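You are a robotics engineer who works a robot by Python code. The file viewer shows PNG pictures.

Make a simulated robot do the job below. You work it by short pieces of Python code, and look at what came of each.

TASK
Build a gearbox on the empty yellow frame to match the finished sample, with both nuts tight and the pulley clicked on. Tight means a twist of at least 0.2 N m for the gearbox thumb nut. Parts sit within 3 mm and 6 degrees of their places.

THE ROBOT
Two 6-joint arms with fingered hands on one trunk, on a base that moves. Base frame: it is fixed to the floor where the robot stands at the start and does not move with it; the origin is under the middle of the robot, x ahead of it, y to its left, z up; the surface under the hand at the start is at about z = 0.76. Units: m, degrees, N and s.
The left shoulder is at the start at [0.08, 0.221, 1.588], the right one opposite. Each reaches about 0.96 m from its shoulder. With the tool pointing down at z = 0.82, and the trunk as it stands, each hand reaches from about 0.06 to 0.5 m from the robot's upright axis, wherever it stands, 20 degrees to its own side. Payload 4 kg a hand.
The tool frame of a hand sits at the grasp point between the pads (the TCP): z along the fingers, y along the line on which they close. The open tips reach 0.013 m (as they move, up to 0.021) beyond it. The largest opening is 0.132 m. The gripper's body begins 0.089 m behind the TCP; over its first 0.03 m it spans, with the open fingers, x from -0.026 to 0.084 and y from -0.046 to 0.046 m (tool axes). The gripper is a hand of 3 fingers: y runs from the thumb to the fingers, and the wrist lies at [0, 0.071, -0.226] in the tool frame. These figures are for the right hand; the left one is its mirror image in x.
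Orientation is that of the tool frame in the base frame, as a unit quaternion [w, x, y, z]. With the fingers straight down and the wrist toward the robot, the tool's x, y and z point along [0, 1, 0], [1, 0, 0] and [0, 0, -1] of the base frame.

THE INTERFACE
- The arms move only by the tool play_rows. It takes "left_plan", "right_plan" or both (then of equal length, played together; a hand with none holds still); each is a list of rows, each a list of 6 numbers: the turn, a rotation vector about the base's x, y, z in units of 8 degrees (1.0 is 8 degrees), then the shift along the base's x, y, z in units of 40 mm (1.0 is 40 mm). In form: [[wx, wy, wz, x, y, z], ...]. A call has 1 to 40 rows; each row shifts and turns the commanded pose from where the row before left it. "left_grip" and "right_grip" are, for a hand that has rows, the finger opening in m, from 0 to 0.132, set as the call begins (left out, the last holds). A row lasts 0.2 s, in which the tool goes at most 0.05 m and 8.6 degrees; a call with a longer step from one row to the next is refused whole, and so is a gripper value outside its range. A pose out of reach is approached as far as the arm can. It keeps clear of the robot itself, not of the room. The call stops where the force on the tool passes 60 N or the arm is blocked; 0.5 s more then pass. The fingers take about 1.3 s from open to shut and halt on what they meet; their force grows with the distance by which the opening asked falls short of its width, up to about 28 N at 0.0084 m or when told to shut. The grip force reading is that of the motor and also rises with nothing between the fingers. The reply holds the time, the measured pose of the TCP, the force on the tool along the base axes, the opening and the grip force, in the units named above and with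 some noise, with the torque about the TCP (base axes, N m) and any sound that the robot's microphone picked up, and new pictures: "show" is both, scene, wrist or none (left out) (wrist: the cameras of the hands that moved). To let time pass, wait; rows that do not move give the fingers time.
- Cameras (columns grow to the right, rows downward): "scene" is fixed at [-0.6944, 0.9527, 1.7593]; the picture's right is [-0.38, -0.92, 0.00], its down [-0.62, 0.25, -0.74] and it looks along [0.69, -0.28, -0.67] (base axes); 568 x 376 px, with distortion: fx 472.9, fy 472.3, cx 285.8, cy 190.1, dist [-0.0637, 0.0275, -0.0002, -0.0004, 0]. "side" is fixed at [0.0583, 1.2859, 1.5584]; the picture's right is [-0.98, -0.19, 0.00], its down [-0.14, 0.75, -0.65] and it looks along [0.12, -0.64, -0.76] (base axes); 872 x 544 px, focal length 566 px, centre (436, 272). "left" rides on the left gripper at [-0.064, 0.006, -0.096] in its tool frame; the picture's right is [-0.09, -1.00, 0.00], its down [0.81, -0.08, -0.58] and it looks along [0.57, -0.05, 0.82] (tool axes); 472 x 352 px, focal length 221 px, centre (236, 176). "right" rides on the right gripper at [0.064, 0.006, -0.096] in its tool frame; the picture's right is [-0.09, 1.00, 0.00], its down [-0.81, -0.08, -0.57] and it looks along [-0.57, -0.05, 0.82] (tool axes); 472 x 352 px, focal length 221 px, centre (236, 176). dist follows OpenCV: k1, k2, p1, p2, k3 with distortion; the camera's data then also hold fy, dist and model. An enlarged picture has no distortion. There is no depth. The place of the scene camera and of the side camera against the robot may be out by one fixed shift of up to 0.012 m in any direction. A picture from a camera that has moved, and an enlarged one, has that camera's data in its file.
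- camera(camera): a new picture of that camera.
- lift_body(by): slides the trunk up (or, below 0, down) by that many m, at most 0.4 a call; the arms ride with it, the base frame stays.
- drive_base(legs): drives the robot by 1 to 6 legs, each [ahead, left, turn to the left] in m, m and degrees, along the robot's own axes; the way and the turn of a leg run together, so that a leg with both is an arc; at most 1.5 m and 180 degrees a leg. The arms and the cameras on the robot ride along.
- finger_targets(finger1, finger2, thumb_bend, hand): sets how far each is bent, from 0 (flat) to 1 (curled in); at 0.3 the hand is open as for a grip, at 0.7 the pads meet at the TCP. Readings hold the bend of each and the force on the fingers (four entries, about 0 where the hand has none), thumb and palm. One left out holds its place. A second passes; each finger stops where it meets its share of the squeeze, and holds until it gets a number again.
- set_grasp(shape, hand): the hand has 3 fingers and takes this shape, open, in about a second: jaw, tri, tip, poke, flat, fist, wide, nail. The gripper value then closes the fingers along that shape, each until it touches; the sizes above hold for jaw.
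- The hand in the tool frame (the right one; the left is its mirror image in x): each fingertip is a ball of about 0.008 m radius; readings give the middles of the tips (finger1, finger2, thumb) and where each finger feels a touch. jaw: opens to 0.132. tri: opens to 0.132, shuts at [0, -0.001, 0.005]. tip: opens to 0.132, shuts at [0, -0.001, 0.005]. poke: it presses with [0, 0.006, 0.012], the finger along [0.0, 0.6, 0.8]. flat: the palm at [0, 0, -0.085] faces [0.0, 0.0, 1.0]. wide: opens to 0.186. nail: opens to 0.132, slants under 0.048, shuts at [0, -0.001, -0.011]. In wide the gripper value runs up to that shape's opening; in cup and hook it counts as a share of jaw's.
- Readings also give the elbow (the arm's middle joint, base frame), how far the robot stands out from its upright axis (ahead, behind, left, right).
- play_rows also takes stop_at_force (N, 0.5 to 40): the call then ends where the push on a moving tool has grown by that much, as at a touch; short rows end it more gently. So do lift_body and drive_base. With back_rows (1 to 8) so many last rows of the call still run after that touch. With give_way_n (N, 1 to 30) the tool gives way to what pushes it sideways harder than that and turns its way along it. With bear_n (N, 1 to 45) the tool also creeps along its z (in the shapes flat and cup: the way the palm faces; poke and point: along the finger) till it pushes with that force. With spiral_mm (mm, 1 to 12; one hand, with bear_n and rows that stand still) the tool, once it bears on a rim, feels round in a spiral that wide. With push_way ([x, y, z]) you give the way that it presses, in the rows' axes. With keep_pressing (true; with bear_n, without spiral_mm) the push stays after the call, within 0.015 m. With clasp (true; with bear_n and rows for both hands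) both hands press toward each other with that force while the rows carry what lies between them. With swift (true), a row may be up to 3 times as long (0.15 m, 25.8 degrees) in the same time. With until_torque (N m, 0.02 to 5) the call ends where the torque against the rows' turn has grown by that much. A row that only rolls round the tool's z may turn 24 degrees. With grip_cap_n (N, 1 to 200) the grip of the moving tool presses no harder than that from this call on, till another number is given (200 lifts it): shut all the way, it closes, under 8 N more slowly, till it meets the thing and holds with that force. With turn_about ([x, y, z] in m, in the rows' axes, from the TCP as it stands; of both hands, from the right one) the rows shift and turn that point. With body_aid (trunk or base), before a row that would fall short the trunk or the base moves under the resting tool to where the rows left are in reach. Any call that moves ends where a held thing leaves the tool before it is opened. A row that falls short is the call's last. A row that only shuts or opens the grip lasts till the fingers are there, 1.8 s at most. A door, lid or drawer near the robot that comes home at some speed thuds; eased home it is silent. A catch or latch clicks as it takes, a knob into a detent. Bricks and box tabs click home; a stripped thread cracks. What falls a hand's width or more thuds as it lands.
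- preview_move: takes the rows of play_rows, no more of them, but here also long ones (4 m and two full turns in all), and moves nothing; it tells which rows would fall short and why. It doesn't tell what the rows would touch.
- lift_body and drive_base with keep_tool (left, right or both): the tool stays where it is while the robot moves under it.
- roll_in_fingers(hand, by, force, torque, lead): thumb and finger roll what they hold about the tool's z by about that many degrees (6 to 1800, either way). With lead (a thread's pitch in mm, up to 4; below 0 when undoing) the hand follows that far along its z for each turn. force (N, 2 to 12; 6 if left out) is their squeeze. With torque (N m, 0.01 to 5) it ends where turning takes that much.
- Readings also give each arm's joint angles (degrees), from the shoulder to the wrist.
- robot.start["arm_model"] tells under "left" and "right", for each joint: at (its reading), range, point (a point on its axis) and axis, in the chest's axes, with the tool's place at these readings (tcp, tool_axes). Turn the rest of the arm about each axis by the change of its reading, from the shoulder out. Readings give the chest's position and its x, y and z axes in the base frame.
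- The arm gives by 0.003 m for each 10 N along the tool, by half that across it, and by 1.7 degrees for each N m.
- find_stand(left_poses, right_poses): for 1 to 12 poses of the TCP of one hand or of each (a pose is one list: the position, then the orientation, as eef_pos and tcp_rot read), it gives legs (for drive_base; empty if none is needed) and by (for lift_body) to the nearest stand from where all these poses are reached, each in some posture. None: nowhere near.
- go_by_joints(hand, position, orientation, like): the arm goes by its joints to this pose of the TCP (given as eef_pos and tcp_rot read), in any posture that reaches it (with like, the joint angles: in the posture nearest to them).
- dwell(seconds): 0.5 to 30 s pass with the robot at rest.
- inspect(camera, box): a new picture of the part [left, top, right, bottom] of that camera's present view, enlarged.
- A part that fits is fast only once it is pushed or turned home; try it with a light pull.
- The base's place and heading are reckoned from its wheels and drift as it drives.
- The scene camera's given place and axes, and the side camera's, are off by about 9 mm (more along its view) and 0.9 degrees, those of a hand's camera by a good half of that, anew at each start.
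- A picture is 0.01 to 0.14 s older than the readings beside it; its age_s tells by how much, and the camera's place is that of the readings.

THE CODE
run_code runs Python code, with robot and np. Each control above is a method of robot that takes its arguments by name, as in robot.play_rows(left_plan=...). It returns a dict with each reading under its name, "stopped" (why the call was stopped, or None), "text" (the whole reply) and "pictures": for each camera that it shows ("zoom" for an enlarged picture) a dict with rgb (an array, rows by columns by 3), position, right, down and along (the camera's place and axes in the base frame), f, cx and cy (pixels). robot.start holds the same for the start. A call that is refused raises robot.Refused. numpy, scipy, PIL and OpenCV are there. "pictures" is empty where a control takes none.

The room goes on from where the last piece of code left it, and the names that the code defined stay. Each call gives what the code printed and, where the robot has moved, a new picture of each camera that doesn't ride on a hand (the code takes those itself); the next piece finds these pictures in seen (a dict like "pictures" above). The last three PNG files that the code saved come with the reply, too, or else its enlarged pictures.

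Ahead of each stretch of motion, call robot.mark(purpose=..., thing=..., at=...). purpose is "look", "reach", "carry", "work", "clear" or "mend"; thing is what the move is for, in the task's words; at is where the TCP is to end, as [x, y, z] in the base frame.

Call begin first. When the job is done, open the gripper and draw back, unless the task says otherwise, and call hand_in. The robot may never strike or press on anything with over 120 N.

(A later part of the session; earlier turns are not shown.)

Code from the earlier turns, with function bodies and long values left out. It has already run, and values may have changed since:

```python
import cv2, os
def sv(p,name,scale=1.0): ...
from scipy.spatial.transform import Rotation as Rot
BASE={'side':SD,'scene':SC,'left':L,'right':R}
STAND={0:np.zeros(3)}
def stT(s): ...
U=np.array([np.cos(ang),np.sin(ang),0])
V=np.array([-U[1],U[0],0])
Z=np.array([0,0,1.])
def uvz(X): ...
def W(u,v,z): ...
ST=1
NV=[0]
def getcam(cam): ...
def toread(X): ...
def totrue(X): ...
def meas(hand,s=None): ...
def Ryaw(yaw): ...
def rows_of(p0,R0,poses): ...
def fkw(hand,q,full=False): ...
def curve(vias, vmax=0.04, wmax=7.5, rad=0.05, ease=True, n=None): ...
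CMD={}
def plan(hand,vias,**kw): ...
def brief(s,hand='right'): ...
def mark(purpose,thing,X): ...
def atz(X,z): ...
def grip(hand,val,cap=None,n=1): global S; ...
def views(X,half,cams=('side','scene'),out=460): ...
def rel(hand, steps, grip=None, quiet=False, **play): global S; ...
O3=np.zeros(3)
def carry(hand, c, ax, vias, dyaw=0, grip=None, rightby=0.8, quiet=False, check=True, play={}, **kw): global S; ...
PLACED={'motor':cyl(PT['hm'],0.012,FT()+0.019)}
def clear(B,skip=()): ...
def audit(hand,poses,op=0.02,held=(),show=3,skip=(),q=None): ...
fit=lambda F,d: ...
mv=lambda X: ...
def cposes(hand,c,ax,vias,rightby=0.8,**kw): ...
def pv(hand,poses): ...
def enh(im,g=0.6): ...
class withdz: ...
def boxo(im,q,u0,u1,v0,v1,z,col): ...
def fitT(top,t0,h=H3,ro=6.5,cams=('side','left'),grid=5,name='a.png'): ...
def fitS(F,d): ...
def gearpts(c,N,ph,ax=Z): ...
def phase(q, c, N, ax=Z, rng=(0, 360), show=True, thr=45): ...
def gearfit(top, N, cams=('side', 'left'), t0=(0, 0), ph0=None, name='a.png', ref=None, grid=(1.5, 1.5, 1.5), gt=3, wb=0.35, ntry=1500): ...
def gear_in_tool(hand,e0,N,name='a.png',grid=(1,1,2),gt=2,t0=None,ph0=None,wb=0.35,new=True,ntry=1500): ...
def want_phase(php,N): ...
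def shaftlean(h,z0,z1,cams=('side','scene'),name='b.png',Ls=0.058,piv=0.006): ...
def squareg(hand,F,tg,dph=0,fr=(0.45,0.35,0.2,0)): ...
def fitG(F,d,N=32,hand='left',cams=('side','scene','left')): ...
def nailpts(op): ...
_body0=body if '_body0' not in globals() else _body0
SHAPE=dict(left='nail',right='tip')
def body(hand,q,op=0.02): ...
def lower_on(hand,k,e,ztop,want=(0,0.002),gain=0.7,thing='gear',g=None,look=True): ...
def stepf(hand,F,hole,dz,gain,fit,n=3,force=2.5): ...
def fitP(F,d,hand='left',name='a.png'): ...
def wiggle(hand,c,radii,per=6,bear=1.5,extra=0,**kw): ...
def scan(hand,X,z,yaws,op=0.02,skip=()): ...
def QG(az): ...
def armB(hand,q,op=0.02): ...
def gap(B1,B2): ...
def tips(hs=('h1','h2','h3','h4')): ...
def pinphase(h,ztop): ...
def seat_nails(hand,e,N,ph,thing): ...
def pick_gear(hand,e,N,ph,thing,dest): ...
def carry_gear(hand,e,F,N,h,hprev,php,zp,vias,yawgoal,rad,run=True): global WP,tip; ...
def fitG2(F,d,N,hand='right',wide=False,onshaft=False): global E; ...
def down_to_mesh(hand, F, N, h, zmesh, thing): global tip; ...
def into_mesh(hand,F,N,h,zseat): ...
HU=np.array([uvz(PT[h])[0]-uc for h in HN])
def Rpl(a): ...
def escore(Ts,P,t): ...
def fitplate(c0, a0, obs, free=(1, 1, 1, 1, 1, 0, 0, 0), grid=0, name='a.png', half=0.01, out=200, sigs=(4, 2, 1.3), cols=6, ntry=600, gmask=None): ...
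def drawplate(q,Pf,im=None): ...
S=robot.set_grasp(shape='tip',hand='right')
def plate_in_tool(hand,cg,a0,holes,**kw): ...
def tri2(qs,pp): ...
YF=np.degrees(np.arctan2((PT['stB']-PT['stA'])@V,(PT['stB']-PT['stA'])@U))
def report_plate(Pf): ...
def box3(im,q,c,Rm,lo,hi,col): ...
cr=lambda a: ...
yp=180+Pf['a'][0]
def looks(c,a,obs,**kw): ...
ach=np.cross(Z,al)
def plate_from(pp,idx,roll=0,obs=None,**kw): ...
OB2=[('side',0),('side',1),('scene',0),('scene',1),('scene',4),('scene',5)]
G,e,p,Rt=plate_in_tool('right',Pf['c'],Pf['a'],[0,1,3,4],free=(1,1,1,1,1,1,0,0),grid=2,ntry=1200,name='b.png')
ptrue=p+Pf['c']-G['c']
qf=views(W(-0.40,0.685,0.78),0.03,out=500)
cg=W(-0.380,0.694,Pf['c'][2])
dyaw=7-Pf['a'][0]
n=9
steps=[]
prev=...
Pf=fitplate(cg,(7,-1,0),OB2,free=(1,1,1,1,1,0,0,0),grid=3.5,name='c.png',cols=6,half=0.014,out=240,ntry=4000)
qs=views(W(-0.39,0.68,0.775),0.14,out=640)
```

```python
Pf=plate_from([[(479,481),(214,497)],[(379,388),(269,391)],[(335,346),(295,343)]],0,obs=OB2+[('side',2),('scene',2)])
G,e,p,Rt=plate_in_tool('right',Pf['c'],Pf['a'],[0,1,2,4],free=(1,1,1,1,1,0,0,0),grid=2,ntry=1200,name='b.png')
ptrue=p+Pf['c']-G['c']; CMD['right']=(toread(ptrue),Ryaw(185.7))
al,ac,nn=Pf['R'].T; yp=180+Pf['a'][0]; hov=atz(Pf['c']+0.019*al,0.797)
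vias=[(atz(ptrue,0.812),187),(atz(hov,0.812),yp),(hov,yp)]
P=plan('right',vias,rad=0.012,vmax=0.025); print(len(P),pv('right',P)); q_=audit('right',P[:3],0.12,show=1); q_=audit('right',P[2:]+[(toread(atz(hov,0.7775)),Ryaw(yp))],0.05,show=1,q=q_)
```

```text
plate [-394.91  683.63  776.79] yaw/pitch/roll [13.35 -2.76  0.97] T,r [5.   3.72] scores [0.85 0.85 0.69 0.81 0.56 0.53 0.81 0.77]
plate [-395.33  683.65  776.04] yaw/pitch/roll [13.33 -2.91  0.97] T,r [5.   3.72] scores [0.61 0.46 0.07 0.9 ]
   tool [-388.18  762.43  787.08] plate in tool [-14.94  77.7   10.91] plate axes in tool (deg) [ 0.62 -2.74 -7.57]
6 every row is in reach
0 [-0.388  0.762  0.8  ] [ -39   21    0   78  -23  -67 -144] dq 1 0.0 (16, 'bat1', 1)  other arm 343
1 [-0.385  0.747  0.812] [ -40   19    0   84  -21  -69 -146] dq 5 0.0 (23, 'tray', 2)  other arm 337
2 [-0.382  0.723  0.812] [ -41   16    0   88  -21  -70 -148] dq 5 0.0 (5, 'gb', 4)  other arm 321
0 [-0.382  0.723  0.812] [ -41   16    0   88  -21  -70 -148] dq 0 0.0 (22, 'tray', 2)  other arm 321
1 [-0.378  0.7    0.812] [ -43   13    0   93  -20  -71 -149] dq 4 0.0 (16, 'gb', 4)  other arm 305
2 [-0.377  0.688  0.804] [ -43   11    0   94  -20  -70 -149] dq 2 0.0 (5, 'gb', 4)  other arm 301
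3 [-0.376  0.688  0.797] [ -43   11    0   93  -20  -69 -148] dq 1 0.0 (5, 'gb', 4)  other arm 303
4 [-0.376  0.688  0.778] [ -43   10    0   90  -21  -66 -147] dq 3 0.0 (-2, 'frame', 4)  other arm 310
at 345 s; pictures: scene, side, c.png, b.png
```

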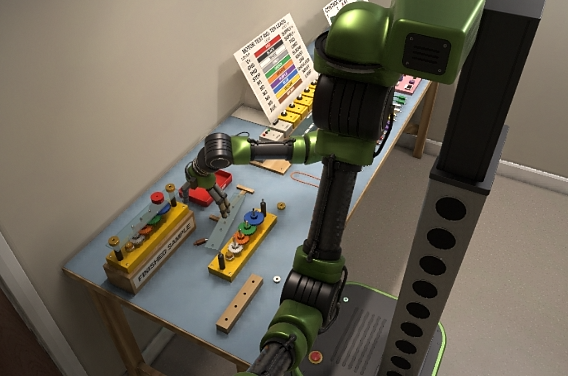

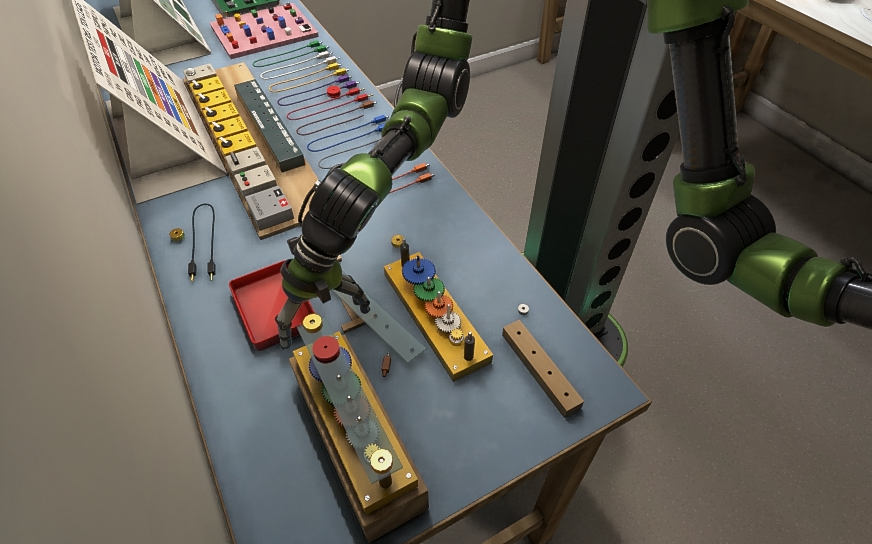

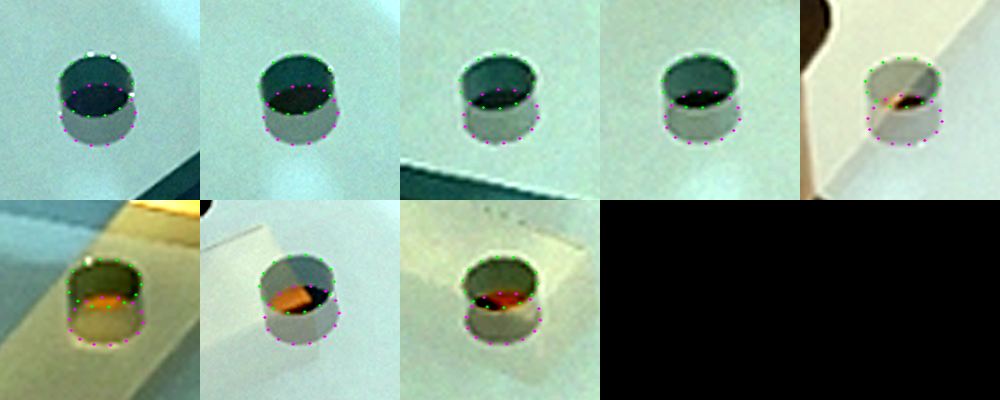

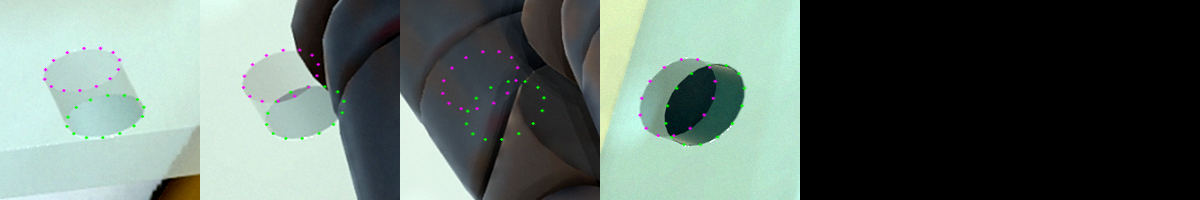

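```python
qf=views(W(-0.40,0.665,0.80),0.04,out=500); R7=stT(STAND[ST])[0]@Ryaw(191.9); p7=W(-0.4034,0.7096,0.7972)
for n,pp in(('ball',[(262,300),(228,305)]),('dip',[(345,218),(268,262)]),('pip',[(347,77),(265,118)])):
    X=tri2(qf,pp); print(n,'in tool',(R7.T@(X-p7)*1000).round(1))
qf=views(ptrue+Rt@np.array([-0.012,0.05,-0.05]),0.07,out=600); sv(np.hstack([enh(q['rgb'],.6) for q in qf]),'a.png')
```

```text
ball in tool [-11.2  42.3   4.3]
dip in tool [-19.7  54.  -16.4]
pip in tool [-20.3  56.8 -49.7]
at 345 s; pictures: a.png
```

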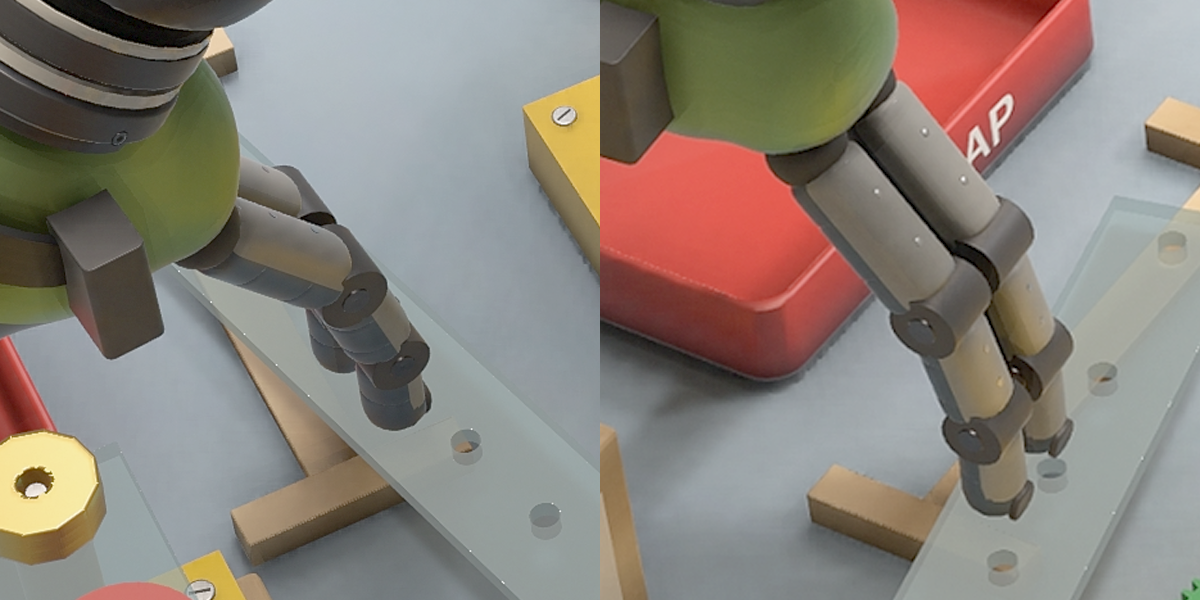

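```python
def tippts(op):
    y=op/2+0.008; I=lambda a:np.interp(op,[0,0.07,0.12,0.14],a); L_=[]
    for x in(0.012,-0.012):
        L_+=[((x,y,0.0045),0.008),((x,y+I([0.004,0.004,0.007,0.008]),0.011),0.003)]
        for dx in(-0.004,0.004): L_+=[((x+dx,y+I([0.020,0.0115,0.001,-0.003]),I([-0.008,-0.0164,-0.018,-0.018])),0.009),((x+dx,I([0.049,0.057,0.060,0.061]),I([-0.036,-0.0497,-0.051,-0.052])),0.0105)]
        L_+=[((x,0.047,-0.072),0.011)]
    L_+=[((0,-y,0.0035),0.008),((0,-y-0.004,0.011),0.003),((0,-y-I([0.016,0.005,-0.003,-0.006]),-0.017),0.010),((0,-I([0.048,0.059,0.064,0.066]),-0.047),0.013),((0,-0.046,-0.075),0.013)]
    return L_
def body(hand,q,op=0.02):
    B=_body0(hand,q,op); p,Rm=fkw(hand,q)
    pts=nailpts(op) if SHAPE[hand]=='nail' and op<0.05 else tippts(op)
    return [(totrue(p+Rm@np.array(a)),r) for a,r in pts]+B[12:]
PLACED['frame']=('box',np.array([-0.5735,0.552,0.72]),np.array([-0.3228,0.625,0.7866]))
PLACED['spine']=('box',np.array([-0.394,0.701,0.72]),np.array([-0.2535,0.717,0.7656]))
A_=stT(STAND[ST])[0]
def tool_for_plate(c,a,e,lean=1.0):
    # true tool pose that has the plate's top middle at e (tool axes), thumb side lowered by lean
    Rp=Rpl((a[0],a[1],-lean)); Rt=Rp@np.diag([1.,-1,-1]); return c-Rt@np.array(e),Rt
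pg,Rg=tool_for_plate(Pf['c'],Pf['a'],(-0.021,0.004,0.0012)); print(uvz(pg))
def poses_to(hand,vias,Rend,**kw):
    # vias are true points; the turn runs along the path
    p0,R0=CMD.get(hand) or meas(hand); cv=curve([np.r_[totrue(p0),0]]+[np.r_[v,0] for v in vias],**kw); n=len(cv)
    w=Rot.from_matrix(A_.T@Rend@R0.T).as_rotvec()
    return [(toread(x[:3]),Rot.from_rotvec(w*min(1,(i+1)/max(1,n-1))).as_matrix()@R0) for i,x in enumerate(cv)]
def play(hand,poses,grip=None,quiet=False,**kw):
    global S
    a={hand+'_plan':rows_of(*(CMD.get(hand) or meas(hand)),poses)}; a.update(kw)
    if grip is not None: a[hand+'_grip']=grip
    S=robot.play_rows(**a); CMD[hand]=poses[-1] if not S['stopped'] and 'bear_n' not in kw else None
    if not quiet: print(len(poses),'rows'); brief(S,hand)
P=poses_to('right',[atz(ptrue,0.812),atz(pg,0.814),atz(pg,0.796)],Rg,rad=0.012,vmax=0.02); print(len(P),pv('right',P))
q_=audit('right',P[:4],0.12,show=1); q_=audit('right',P[3:]+[(toread(pg),A_.T@Rg)],0.052,show=1,q=q_); print(clear(body('right',q_,0.052),skip=('spine','table','bat1')),clear(body('right',q_,0.052),skip=('spine','table','bat1','frame')))
```

```text
[-0.3754  0.6924  0.7769]
7 every row is in reach
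0 [-0.388  0.762  0.797] [ -39   21    0   78  -22  -66 -145] dq 2 0.0 (13, 'bat1', 8)  other arm 345
1 [-0.386  0.754  0.812] [ -39   20    0   82  -20  -68 -147] dq 4 0.0 (24, 'tray', 14)  other arm 342
2 [-0.383  0.735  0.813] [ -40   17    0   87  -19  -69 -148] dq 4 0.0 (23, 'tray', 14)  other arm 334
3 [-0.38   0.716  0.813] [ -41   15    0   91  -18  -70 -148] dq 4 0.0 (20, 'frame', 8)  other arm 322
0 [-0.38   0.716  0.813] [ -41   15    0   91  -18  -70 -148] dq 0 0.0 (25, 'tray', 15)  other arm 322
1 [-0.376  0.697  0.812] [ -41   12    0   94  -18  -71 -149] dq 3 0.0 (22, 'gb', 9)  other arm 311
2 [-0.375  0.692  0.802] [ -41   11    0   94  -16  -69 -150] dq 2 0.0 (17, 'gb', 9)  other arm 314
3 [-0.375  0.692  0.796] [ -41   11    0   93  -17  -68 -149] dq 1 0.0 (13, 'bat1', 15)  other arm 316
4 [-0.375  0.692  0.777] [ -41   10    0   90  -17  -65 -148] dq 3 0.0 (0, 'table', 15)  other arm 323
(10, 'frame', 9) (11, 'gb', 10)
at 345 s; pictures: scene, side
```

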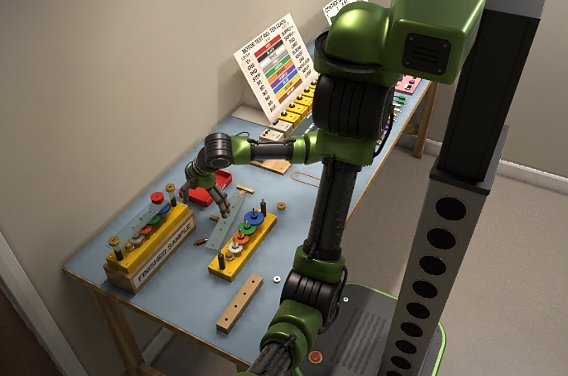

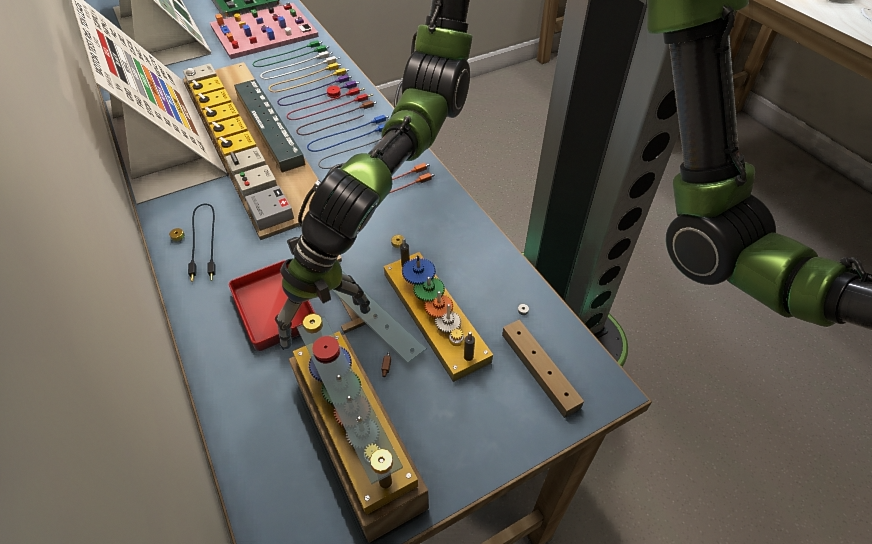

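```python
pg,Rg=tool_for_plate(Pf['c'],Pf['a'],(-0.021,0.004,0.0016))
mark('mend','plate',atz(pg,0.796))
rel('right',[(0.003*Z,O3),(0.008*Z,O3),(0.012*Z,O3)],quiet=True)
P=poses_to('right',[atz(pg,0.814),atz(pg,0.796)],Rg,rad=0.012,vmax=0.022)
play('right',P,grip=0.052)
Pf=fitplate(Pf['c'],Pf['a'],OB2+[('side',2),('scene',2)],free=(1,1,1,1,1,1,0,0),grid=2.5,name='c.png',cols=5,ntry=1500)
G,e,p,Rt=plate_in_tool('right',Pf['c'],Pf['a'],[0,1,2,3,4],free=(1,1,1,1,1,0,0,0),grid=2.5,ntry=1200,name='a.png')
sv(cv2.resize(enh(BASE['right']['rgb'],.8),None,fx=2,fy=2,interpolation=cv2.INTER_CUBIC),'b.png')
```

```text
6 rows
t=347.4 stop=None uvz=[-0.3744  0.6914  0.7935] yaw=193.0 tilt=[-2.4  -1.34] F=[-0.1 -0.   0.1] T=[0.02, 0.02, -0.01] open=0.0516 gf=0.1 ff=[0.0, 0.1, 0.1, 0.0, 0.0, 0.0] tips=[[11.8, 35.1, 5.7], [-12.2, 34.1, 5.4], [-0.5, -34.1, 3.4]] q=[-41.6, 10.0, 0.0, 93.7, -17.1, -68.0, -148.8] trunk=[-0.591, 0.249]
   extra {"right joints allow a turn about the tool's z of": [90.0, -20.0]}
plate [-395.23  683.55  776.77] yaw/pitch/roll [13.36 -0.05  0.61] T,r [5.   3.72] scores [0.88 0.89 0.8  0.8  0.65 0.08 0.78 0.71]
plate [-394.74  682.61  776.26] yaw/pitch/roll [13.46 -0.09  0.61] T,r [5.   3.72] scores [0.68 0.84 0.83 0.92 0.82]
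   tool [-374.41  690.89  793.72] plate in tool [-20.84   3.22  18.5 ] plate axes in tool (deg) [ 1.36  2.59 -0.36]
at 347 s; pictures: scene, side, c.png, a.png, b.png
```

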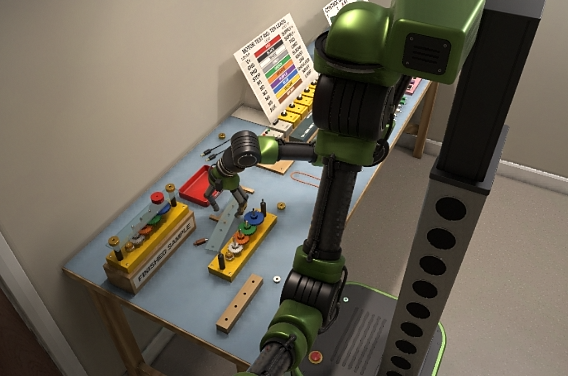

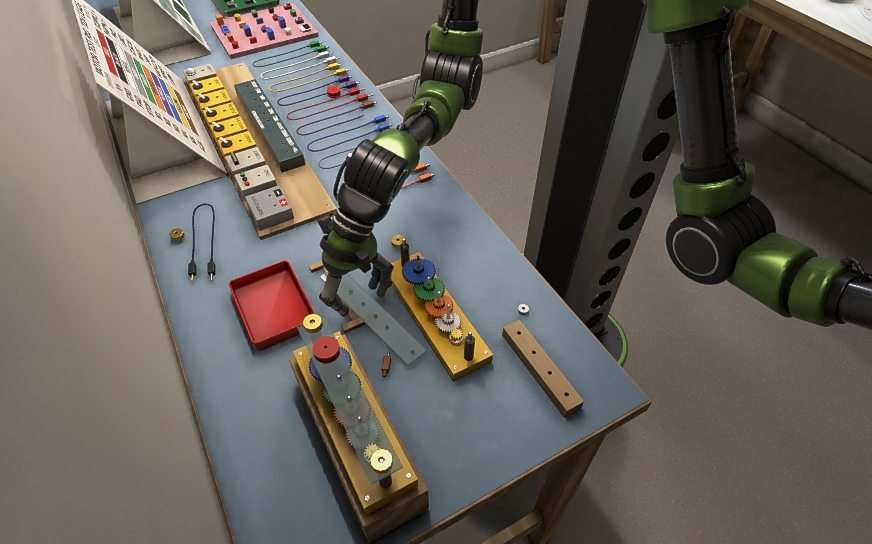

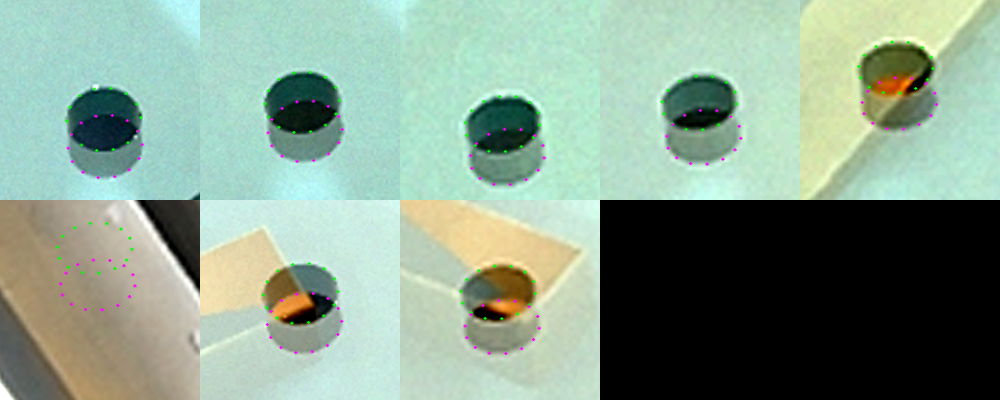

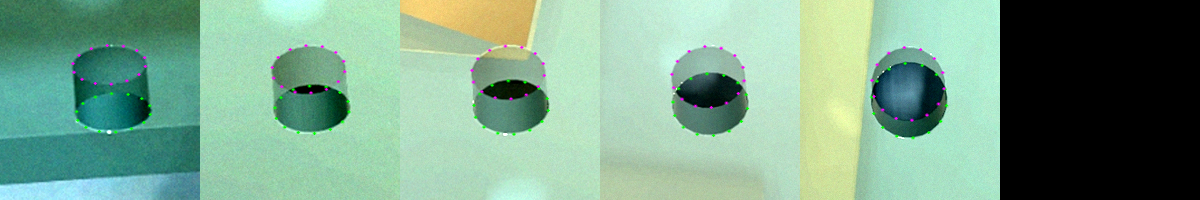

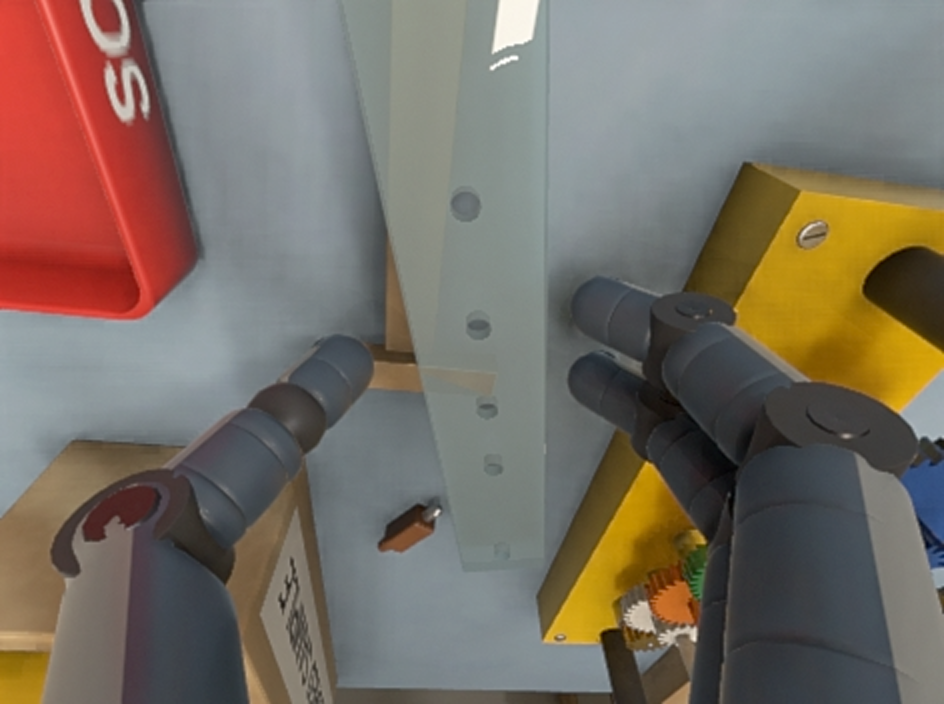

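```python
def goto_true(hand,pnow,Rnow,pg,Rg,prof=(0.4,0.35,0.18,0.07),latprof=(0.65,0.35,0,0),still=1,gain=1.0,**kw):
    d=(pg-pnow); w=Rot.from_matrix(Rg@Rnow.T).as_rotvec()
    return rel(hand,[(d*[a*gain,a*gain,b],w*a) for a,b in zip(latprof,prof)]+[(O3,O3)]*still,**kw)
ptrue=p+Pf['c']-G['c']; pg,Rg=tool_for_plate(Pf['c'],(Pf['a'][0],0,0),(-0.021,0.004,0.0012)); print(uvz(pg-ptrue)*1000)
mark('mend','plate',pg)
goto_true('right',ptrue,Rt,pg,Rg)
G,e,p,Rt=plate_in_tool('right',Pf['c'],Pf['a'],[0,1,2,3,4],free=(1,1,1,1,1,0,0,0),grid=2.5,ntry=1200,name='a.png')
sv(cv2.resize(enh(BASE['right']['rgb'],.8),None,fx=2,fy=2,interpolation=cv2.INTER_CUBIC),'b.png')
qf=views(W(-0.378,0.69,0.78),0.05,out=500); sv(np.hstack([enh(q['rgb'],.7) for q in qf]),'c.png')
```

```text
[ -0.823    0.4811 -16.3319]
t=348.6 stop=None uvz=[-0.3772  0.6924  0.7786] yaw=193.8 tilt=[-0.1  -1.14] F=[-0.7  0.4  0. ] T=[-0.01, 0.01, 0.04] open=0.0519 gf=0.0 ff=[0.1, 0.0, 0.0, 0.0, 0.1, 0.1] tips=[[11.8, 35.1, 5.7], [-12.2, 34.1, 5.4], [-0.2, -35.0, 4.1]] q=[-42.7, 11.0, 0.0, 90.0, -19.3, -66.8, -148.4] trunk=[-0.591, 0.249]
   extra {"right joints allow a turn about the tool's z of": [90.0, -20.0]}
plate [-395.13  683.82  776.65] yaw/pitch/roll [13.48 -0.19  0.61] T,r [5.   3.72] scores [0.68 0.83 0.83 0.92 0.8 ]
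   tool [-376.97  692.51  778.15] plate in tool [-19.7    4.09   1.69] plate axes in tool (deg) [1.73 0.12 0.27]
at 349 s; pictures: scene, side, a.png, b.png, c.png
```

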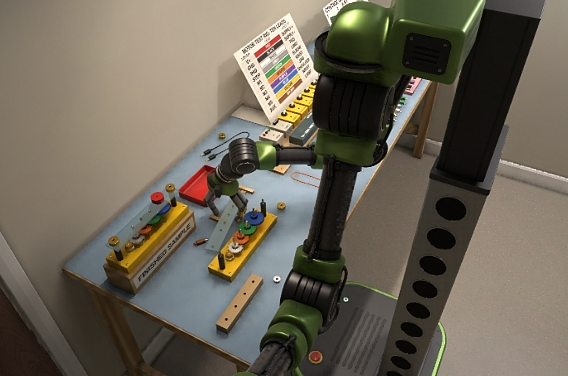

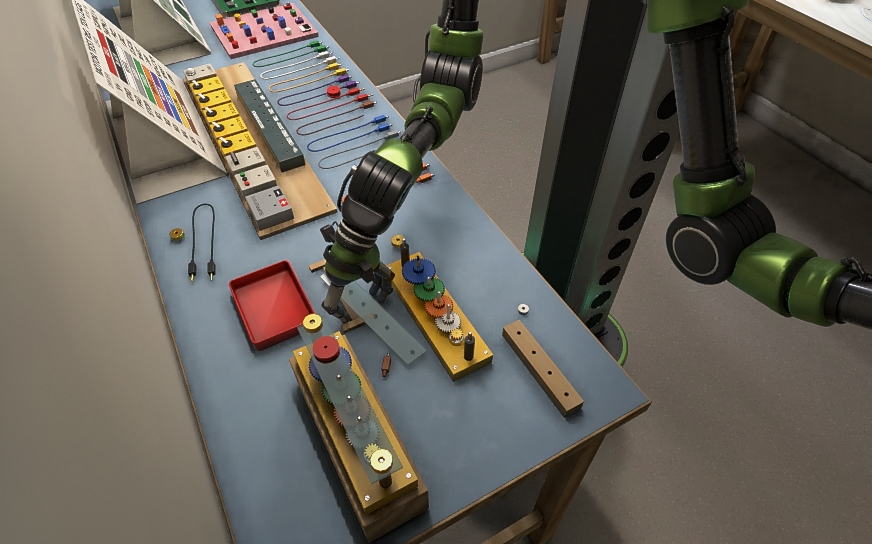

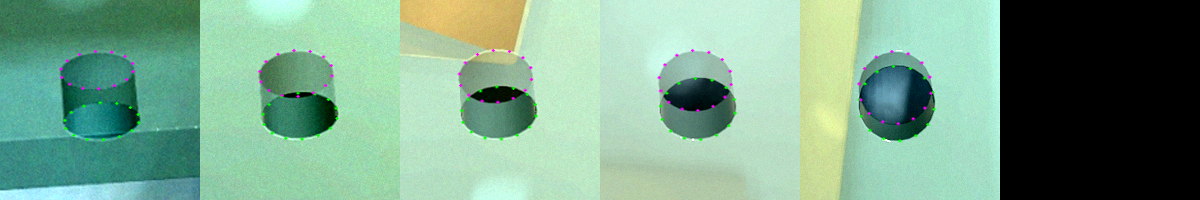

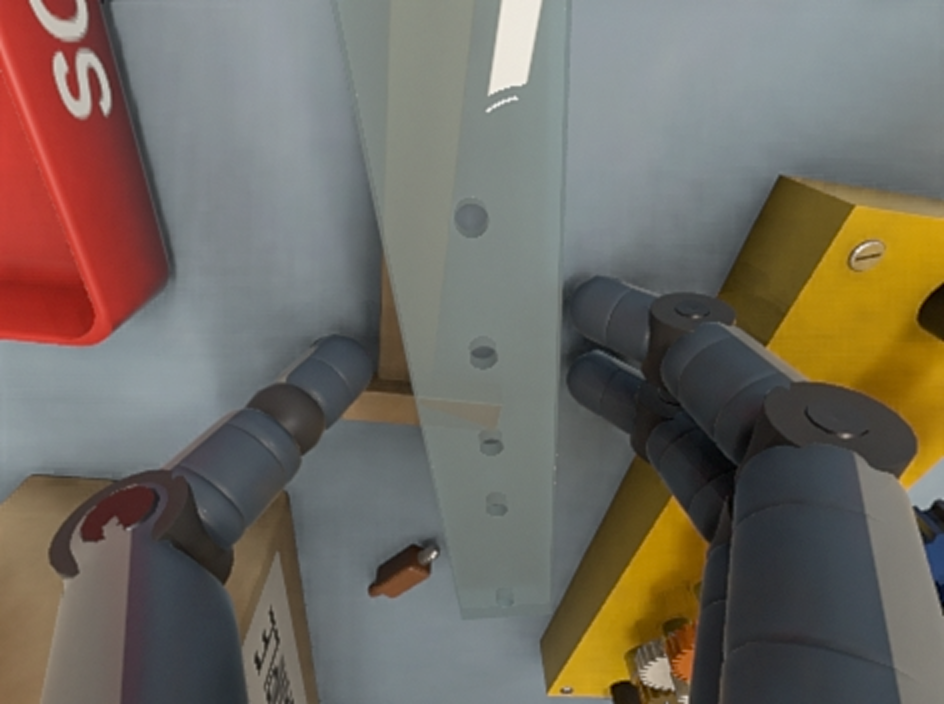

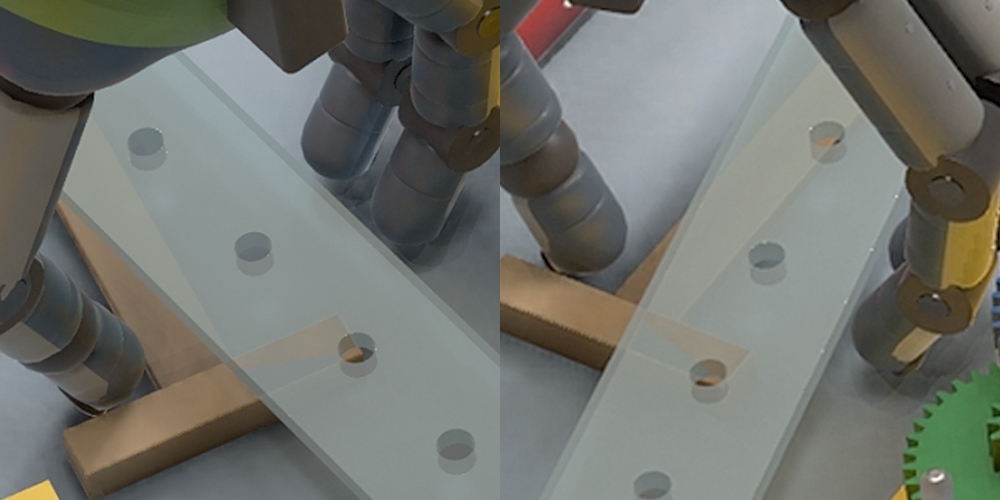

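```python
grip('right',0.0,cap=7)
G,e,p,Rt=plate_in_tool('right',G['c']+0.003*Pf['R'][:,1],G['a'],[0,1,2,3,4],free=(1,1,1,1,1,1,0,0),grid=3,ntry=2500,name='a.png')
sv(cv2.resize(enh(BASE['right']['rgb'],.8),None,fx=2,fy=2,interpolation=cv2.INTER_CUBIC),'b.png')
Pf=fitplate(G['c'],G['a'],[('side',i) for i in range(5)]+[('scene',i) for i in range(5)],free=(1,1,1,1,1,1,0,0),grid=1.5,name='c.png',cols=5,ntry=800)
```

```text
t=350.0 stop=None uvz=[-0.3771  0.6923  0.7783] yaw=193.8 tilt=[-0.1  -1.14] F=[ 0.7  1.1 -0.1] T=[0.0, -0.05, -0.02] open=0.0364 gf=6.6 ff=[3.5, 3.7, 0.0, 0.1, 7.4, 0.0] tips=[[11.7, 26.1, 4.5], [-11.9, 27.1, 5.1], [0.4, -26.2, 3.5]] q=[-42.7, 10.9, 0.0, 89.9, -19.3, -66.8, -148.4] trunk=[-0.591, 0.249]
   extra {'left_mean force': [0.25, -0.07, -0.06], 'right_mean force': [0.13, -0.29, 0.0], 'right_touch': [[0.0106, 0.0198, 0.0051], [-0.0125, 0.021, 0.0049], [0.0004, -0.0188, 0.0037]], "right joints allow a turn about the tool's z of": [90.0, -20.0]}
plate [-396.49  686.25  776.73] yaw/pitch/roll [15.34  0.49  0.87] T,r [5.   3.72] scores [0.67 0.83 0.86 0.92 0.88]
   tool [-376.91  692.44  777.86] plate in tool [-20.49   1.34   1.27] plate axes in tool (deg) [ 1.99  0.82 -1.6 ]
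plate [-396.47  686.07  776.85] yaw/pitch/roll [15.21  0.66  0.82] T,r [5.   3.72] scores [0.86 0.89 0.85 0.85 0.69 0.71 0.81 0.75 0.76 0.62]
at 350 s; pictures: scene, side, a.png, b.png, c.png
```

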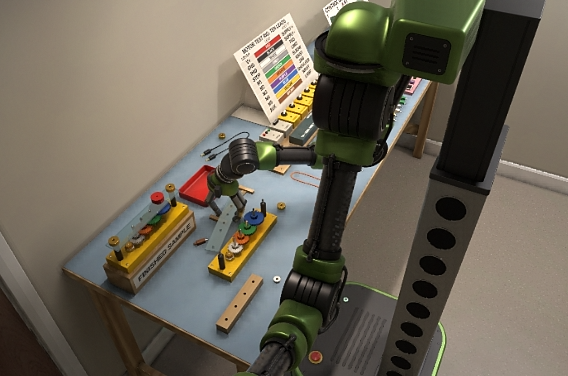

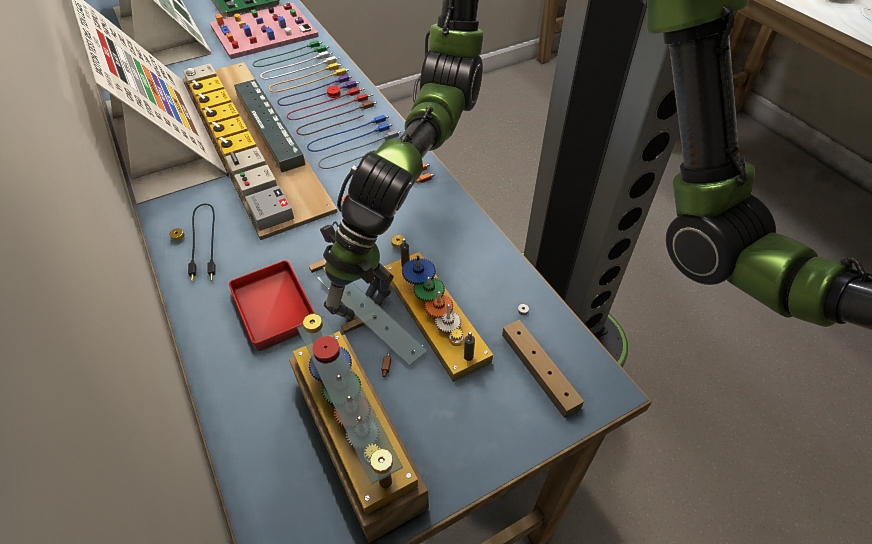

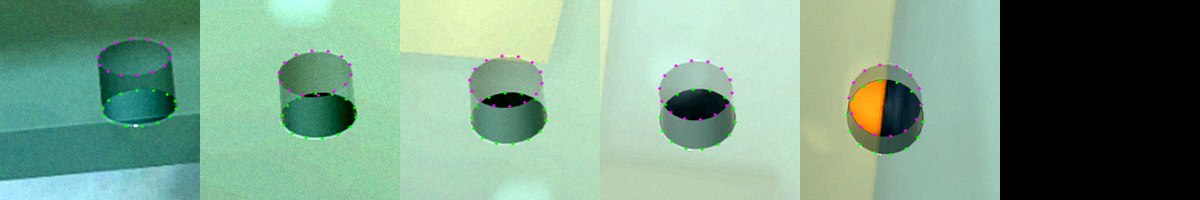

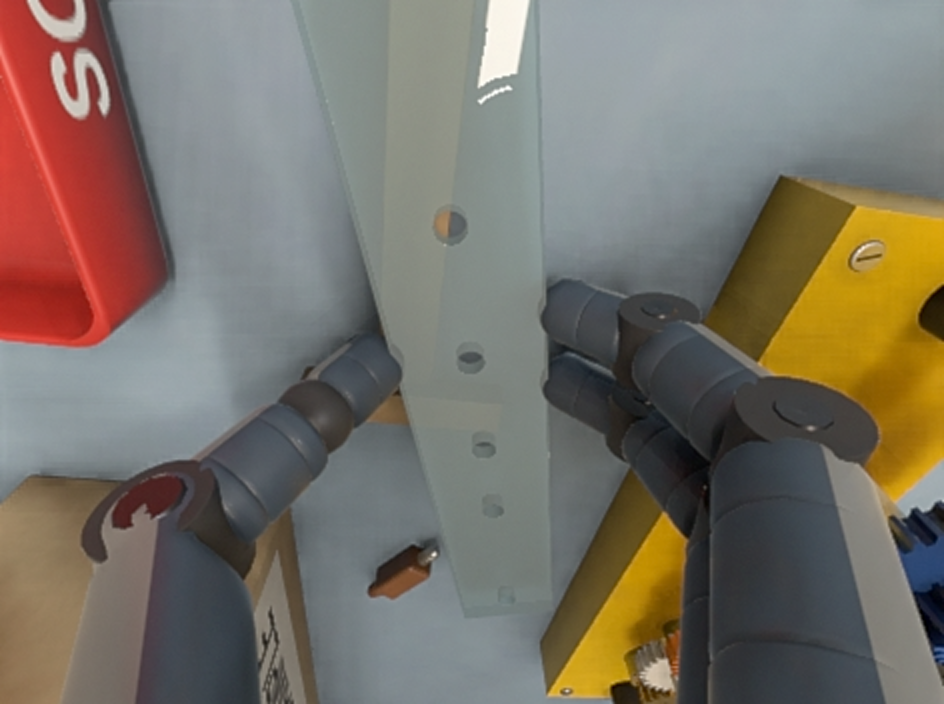

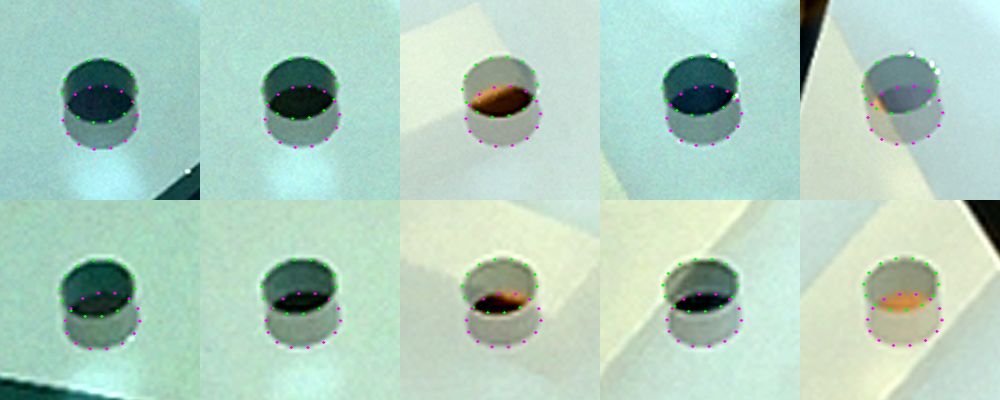

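```python
ptrue=p+Pf['c']-G['c']; CMD['right']=(toread(ptrue),CMD['right'][1])
c=Pf['c'].copy(); al=Pf['R'][:,0]*[1,1,0]; dy=YF-Pf['a'][0]
vias=[(c+0.0015*Z+0.003*al,0),(c+0.0017*Z+0.034*al,dy*0.15),(atz(W(-0.345,0.706,0),c[2]+0.0017),dy)]
P=cposes('right',c,Z,vias,rad=0.012,vmax=0.006,wmax=2.2); print(len(P),pv('right',P)); audit('right',P,0.037,show=3,skip=('table',))
mark('mend','plate',totrue(P[-1][0]))
carry('right',c,Z,vias,rad=0.012,vmax=0.006,wmax=2.2)
G,e,p,Rt=plate_in_tool('right',atz(W(-0.345,0.706,0),c[2]+0.001),(YF,0.7,0.8),[0,1,2,3,4],free=(1,1,1,1,1,1,0,0),grid=3,ntry=2500,name='a.png')
sv(cv2.resize(enh(BASE['right']['rgb'],.8),None,fx=2,fy=2,interpolation=cv2.INTER_CUBIC),'b.png')
Pf=fitplate(G['c'],G['a'],[('side',i) for i in range(4)]+[('scene',i) for i in range(4)],free=(1,1,1,1,1,1,0,0),grid=1.5,name='c.png',cols=4,ntry=800)
```

```text
13 every row is in reach
0 [-0.374  0.693  0.779] [ -42   11    0   89  -19  -67 -149] dq 1 0.0 (1, 'spine', 14)  other arm 318
3 [-0.358  0.697  0.78 ] [ -41   10    0   91  -19  -67 -149] dq 1 0.0 (3, 'spine', 14)  other arm 328
6 [-0.342  0.701  0.78 ] [ -39    9    0   92  -20  -68 -148] dq 1 0.0 (6, 'spine', 14)  other arm 337
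9 [-0.331  0.705  0.78 ] [ -38    9    0   92  -23  -70 -142] dq 2 0.0 (9, 'spine', 14)  other arm 343
12 [-0.324  0.707  0.78 ] [ -38    9    0   92  -25  -72 -139] dq 1 0.0 (11, 'spine', 14)  other arm 345
13 rows; off target mm [ 1.2  0.7 -0.8]
t=353.0 stop=None uvz=[-0.3233  0.7076  0.7789] yaw=178.4 tilt=[-0.31 -1.27] F=[-1.4  0.3 -0.3] T=[0.02, 0.02, -0.03] open=0.0363 gf=6.9 ff=[3.5, 3.7, 0.1, 0.1, 7.2, 0.1] tips=[[11.7, 26.1, 4.5], [-11.9, 27.1, 5.1], [0.4, -26.2, 3.5]] q=[-38.1, 8.9, 0.0, 93.0, -24.8, -71.8, -138.4] trunk=[-0.591, 0.249]
   extra {'right_touch': [[0.0105, 0.0204, 0.0055], [-0.0119, 0.0213, 0.0053], [-0.0001, -0.0197, 0.0038]], "right joints allow a turn about the tool's z of": [80.0, -20.0]}
plate [-343.9   706.18  777.96] yaw/pitch/roll [-0.04  1.28  0.13] T,r [5.   3.72] scores [0.43 0.79 0.84 0.87 0.87]
   tool [-323.3   706.76  779.54] plate in tool [-20.57   1.14   1.76] plate axes in tool (deg) [ 1.45  1.7  -1.62]
plate [-343.77  706.27  778.44] yaw/pitch/roll [-0.03  1.59  0.18] T,r [5.   3.72] scores [0.86 0.87 0.82 0.83 0.72 0.73 0.73 0.75]
at 353 s; pictures: scene, side, a.png, b.png, c.png
```

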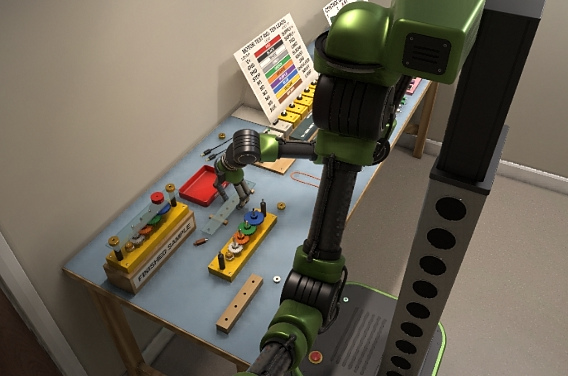

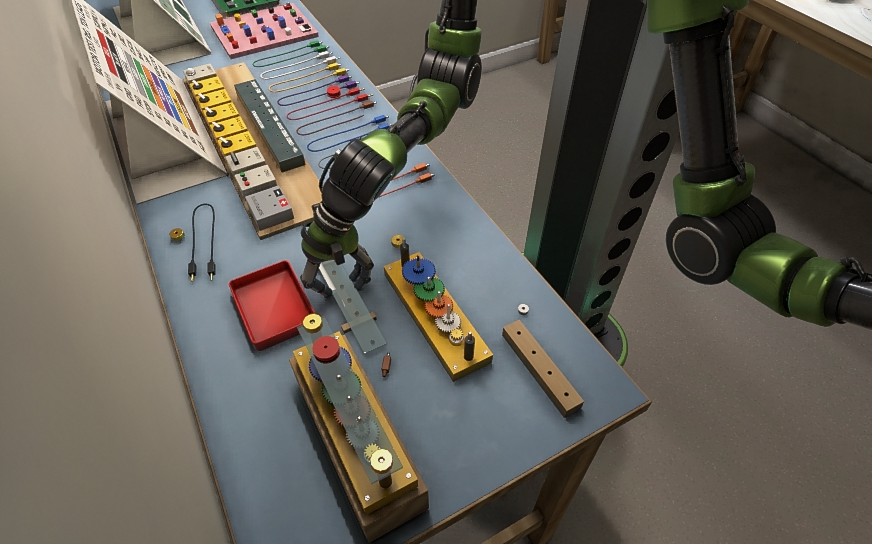

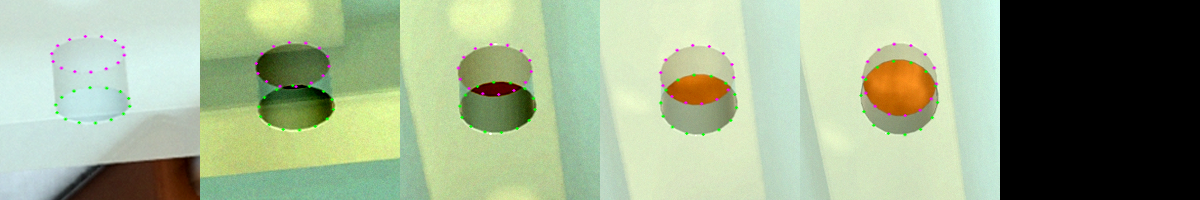

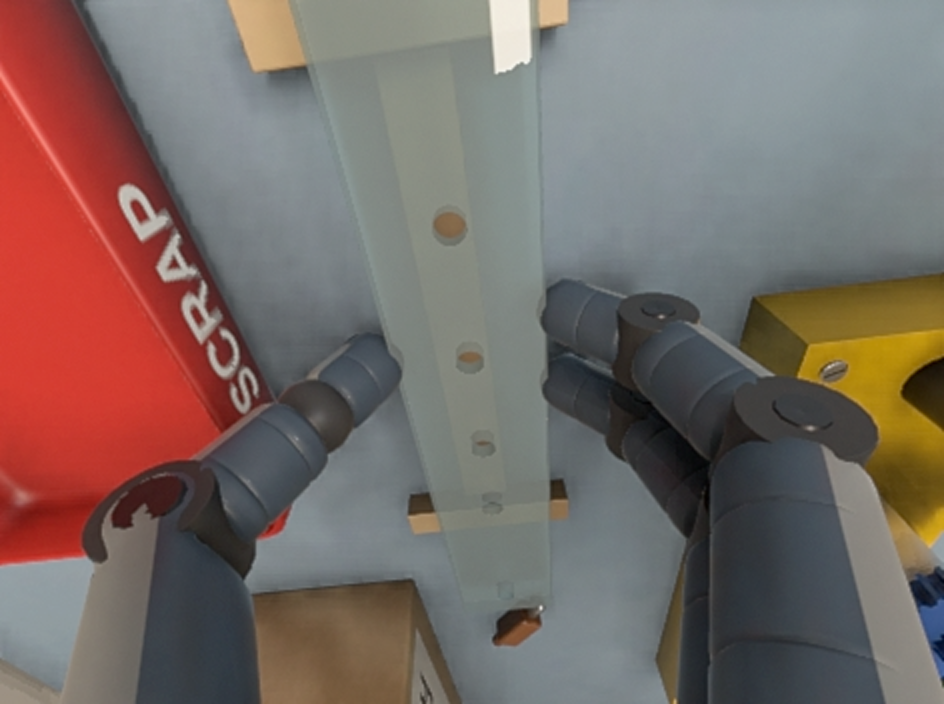

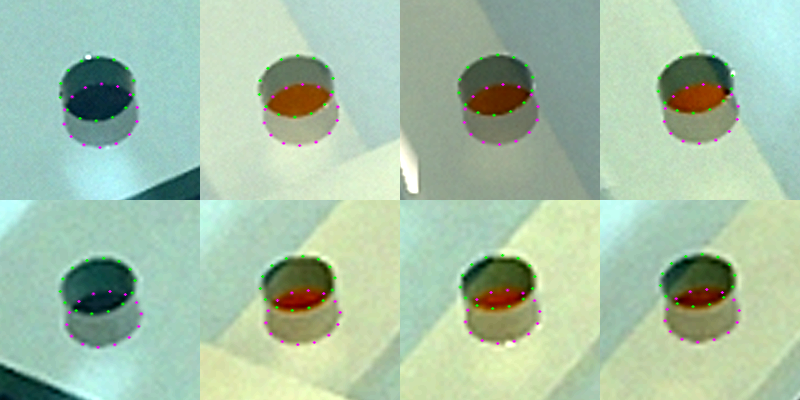

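```python
ptrue=p+Pf['c']-G['c']; cg=atz(Pf['c'],0.7768)
w=np.cross(Pf['R'][:,2],Z); w=w-(w@U)*U; d=cg+Rot.from_rotvec(w).apply(ptrue-Pf['c'])-ptrue
mark('mend','plate',ptrue+d)
rel('right',[(d/2,w/2)]*2,quiet=True)
grip('right',0.049)
Pf=fitplate(cg,(Pf['a'][0],0,0),[('side',i) for i in range(4)]+[('scene',i) for i in range(4)],free=(1,1,1,1,1,0,0,0),grid=1.5,name='c.png',cols=4,ntry=800)
G,e,p,Rt=plate_in_tool('right',Pf['c'],Pf['a'],[0,1,2,3,4],free=(1,1,1,1,1,0,0,0),grid=2.5,ntry=1200,name='a.png')
ptrue=p+Pf['c']-G['c']; pg,Rg=tool_for_plate(Pf['c'],(Pf['a'][0],0,0),(0,0.0008,0.0008),lean=1.2); print(uvz(pg-ptrue)*1000)
mark('reach','plate',pg)
goto_true('right',ptrue,Rt,pg,Rg,prof=(0.3,0.45,0.25),latprof=(0.3,0.45,0.25))
G,e,p,Rt=plate_in_tool('right',Pf['c'],Pf['a'],[0,1,2,3,4],free=(1,1,1,1,1,0,0,0),grid=2.5,ntry=1200,name='a.png')
sv(cv2.resize(enh(BASE['right']['rgb'],.8),None,fx=2,fy=2,interpolation=cv2.INTER_CUBIC),'b.png')
```

```text
t=354.8 stop=None uvz=[-0.3241  0.707   0.7765] yaw=178.5 tilt=[-1.77 -0.8 ] F=[-0.3 -0.5  0.3] T=[-0.01, 0.0, 0.0] open=0.048 gf=0.1 ff=[0.0, 0.1, 0.0, 0.0, 0.0, 0.1] tips=[[11.9, 32.9, 5.2], [-12.4, 32.7, 4.4], [-0.6, -33.0, 4.1]] q=[-37.7, 8.2, 0.0, 93.3, -24.0, -70.3, -137.8] trunk=[-0.591, 0.249]
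   extra {'left_mean force': [-0.25, -0.05, -0.03], 'right_mean force': [-0.04, -0.08, 0.43], "right joints allow a turn about the tool's z of": [80.0, -20.0]}
plate [-344.79  706.44  776.74] yaw/pitch/roll [-0.14 -0.05  0.  ] T,r [5.   3.72] scores [0.8  0.81 0.84 0.81 0.74 0.71 0.71 0.74]
plate [-345.91  707.47  775.93] yaw/pitch/roll [-0.09 -0.27  0.  ] T,r [5.   3.72] scores [0.49 0.73 0.85 0.88 0.88]
   tool [-325.56  707.93  776.71] plate in tool [-20.29   1.03   1.45] plate axes in tool (deg) [ 0.98  1.58 -1.58]
[-20.3498   0.3576   0.005 ]
t=355.9 stop=None uvz=[-0.3436  0.7082  0.777 ] yaw=180.0 tilt=[-0.04 -1.54] F=[-0.4 -0.7 -0.5] T=[0.0, 0.04, 0.03] open=0.0481 gf=0.0 ff=[0.0, 0.0, 0.1, 0.0, 0.0, 0.0] tips=[[11.9, 32.9, 5.2], [-12.4, 32.7, 4.4], [-0.6, -33.0, 4.1]] q=[-39.9, 11.0, 0.0, 90.0, -25.1, -71.5, -138.0] trunk=[-0.591, 0.249]
   extra {"right joints allow a turn about the tool's z of": [80.0, -30.0]}
plate [-344.75  705.92  776.21] yaw/pitch/roll [-0.17 -0.09  0.  ] T,r [5.   3.72] scores [0.53 0.78 0.86 0.85 0.84]
   tool [-343.67  706.81  777.66] plate in tool [-1.08  0.85  1.47] plate axes in tool (deg) [ 1.49 -0.19  0.02]
at 356 s; pictures: scene, side, c.png, a.png, b.png
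```

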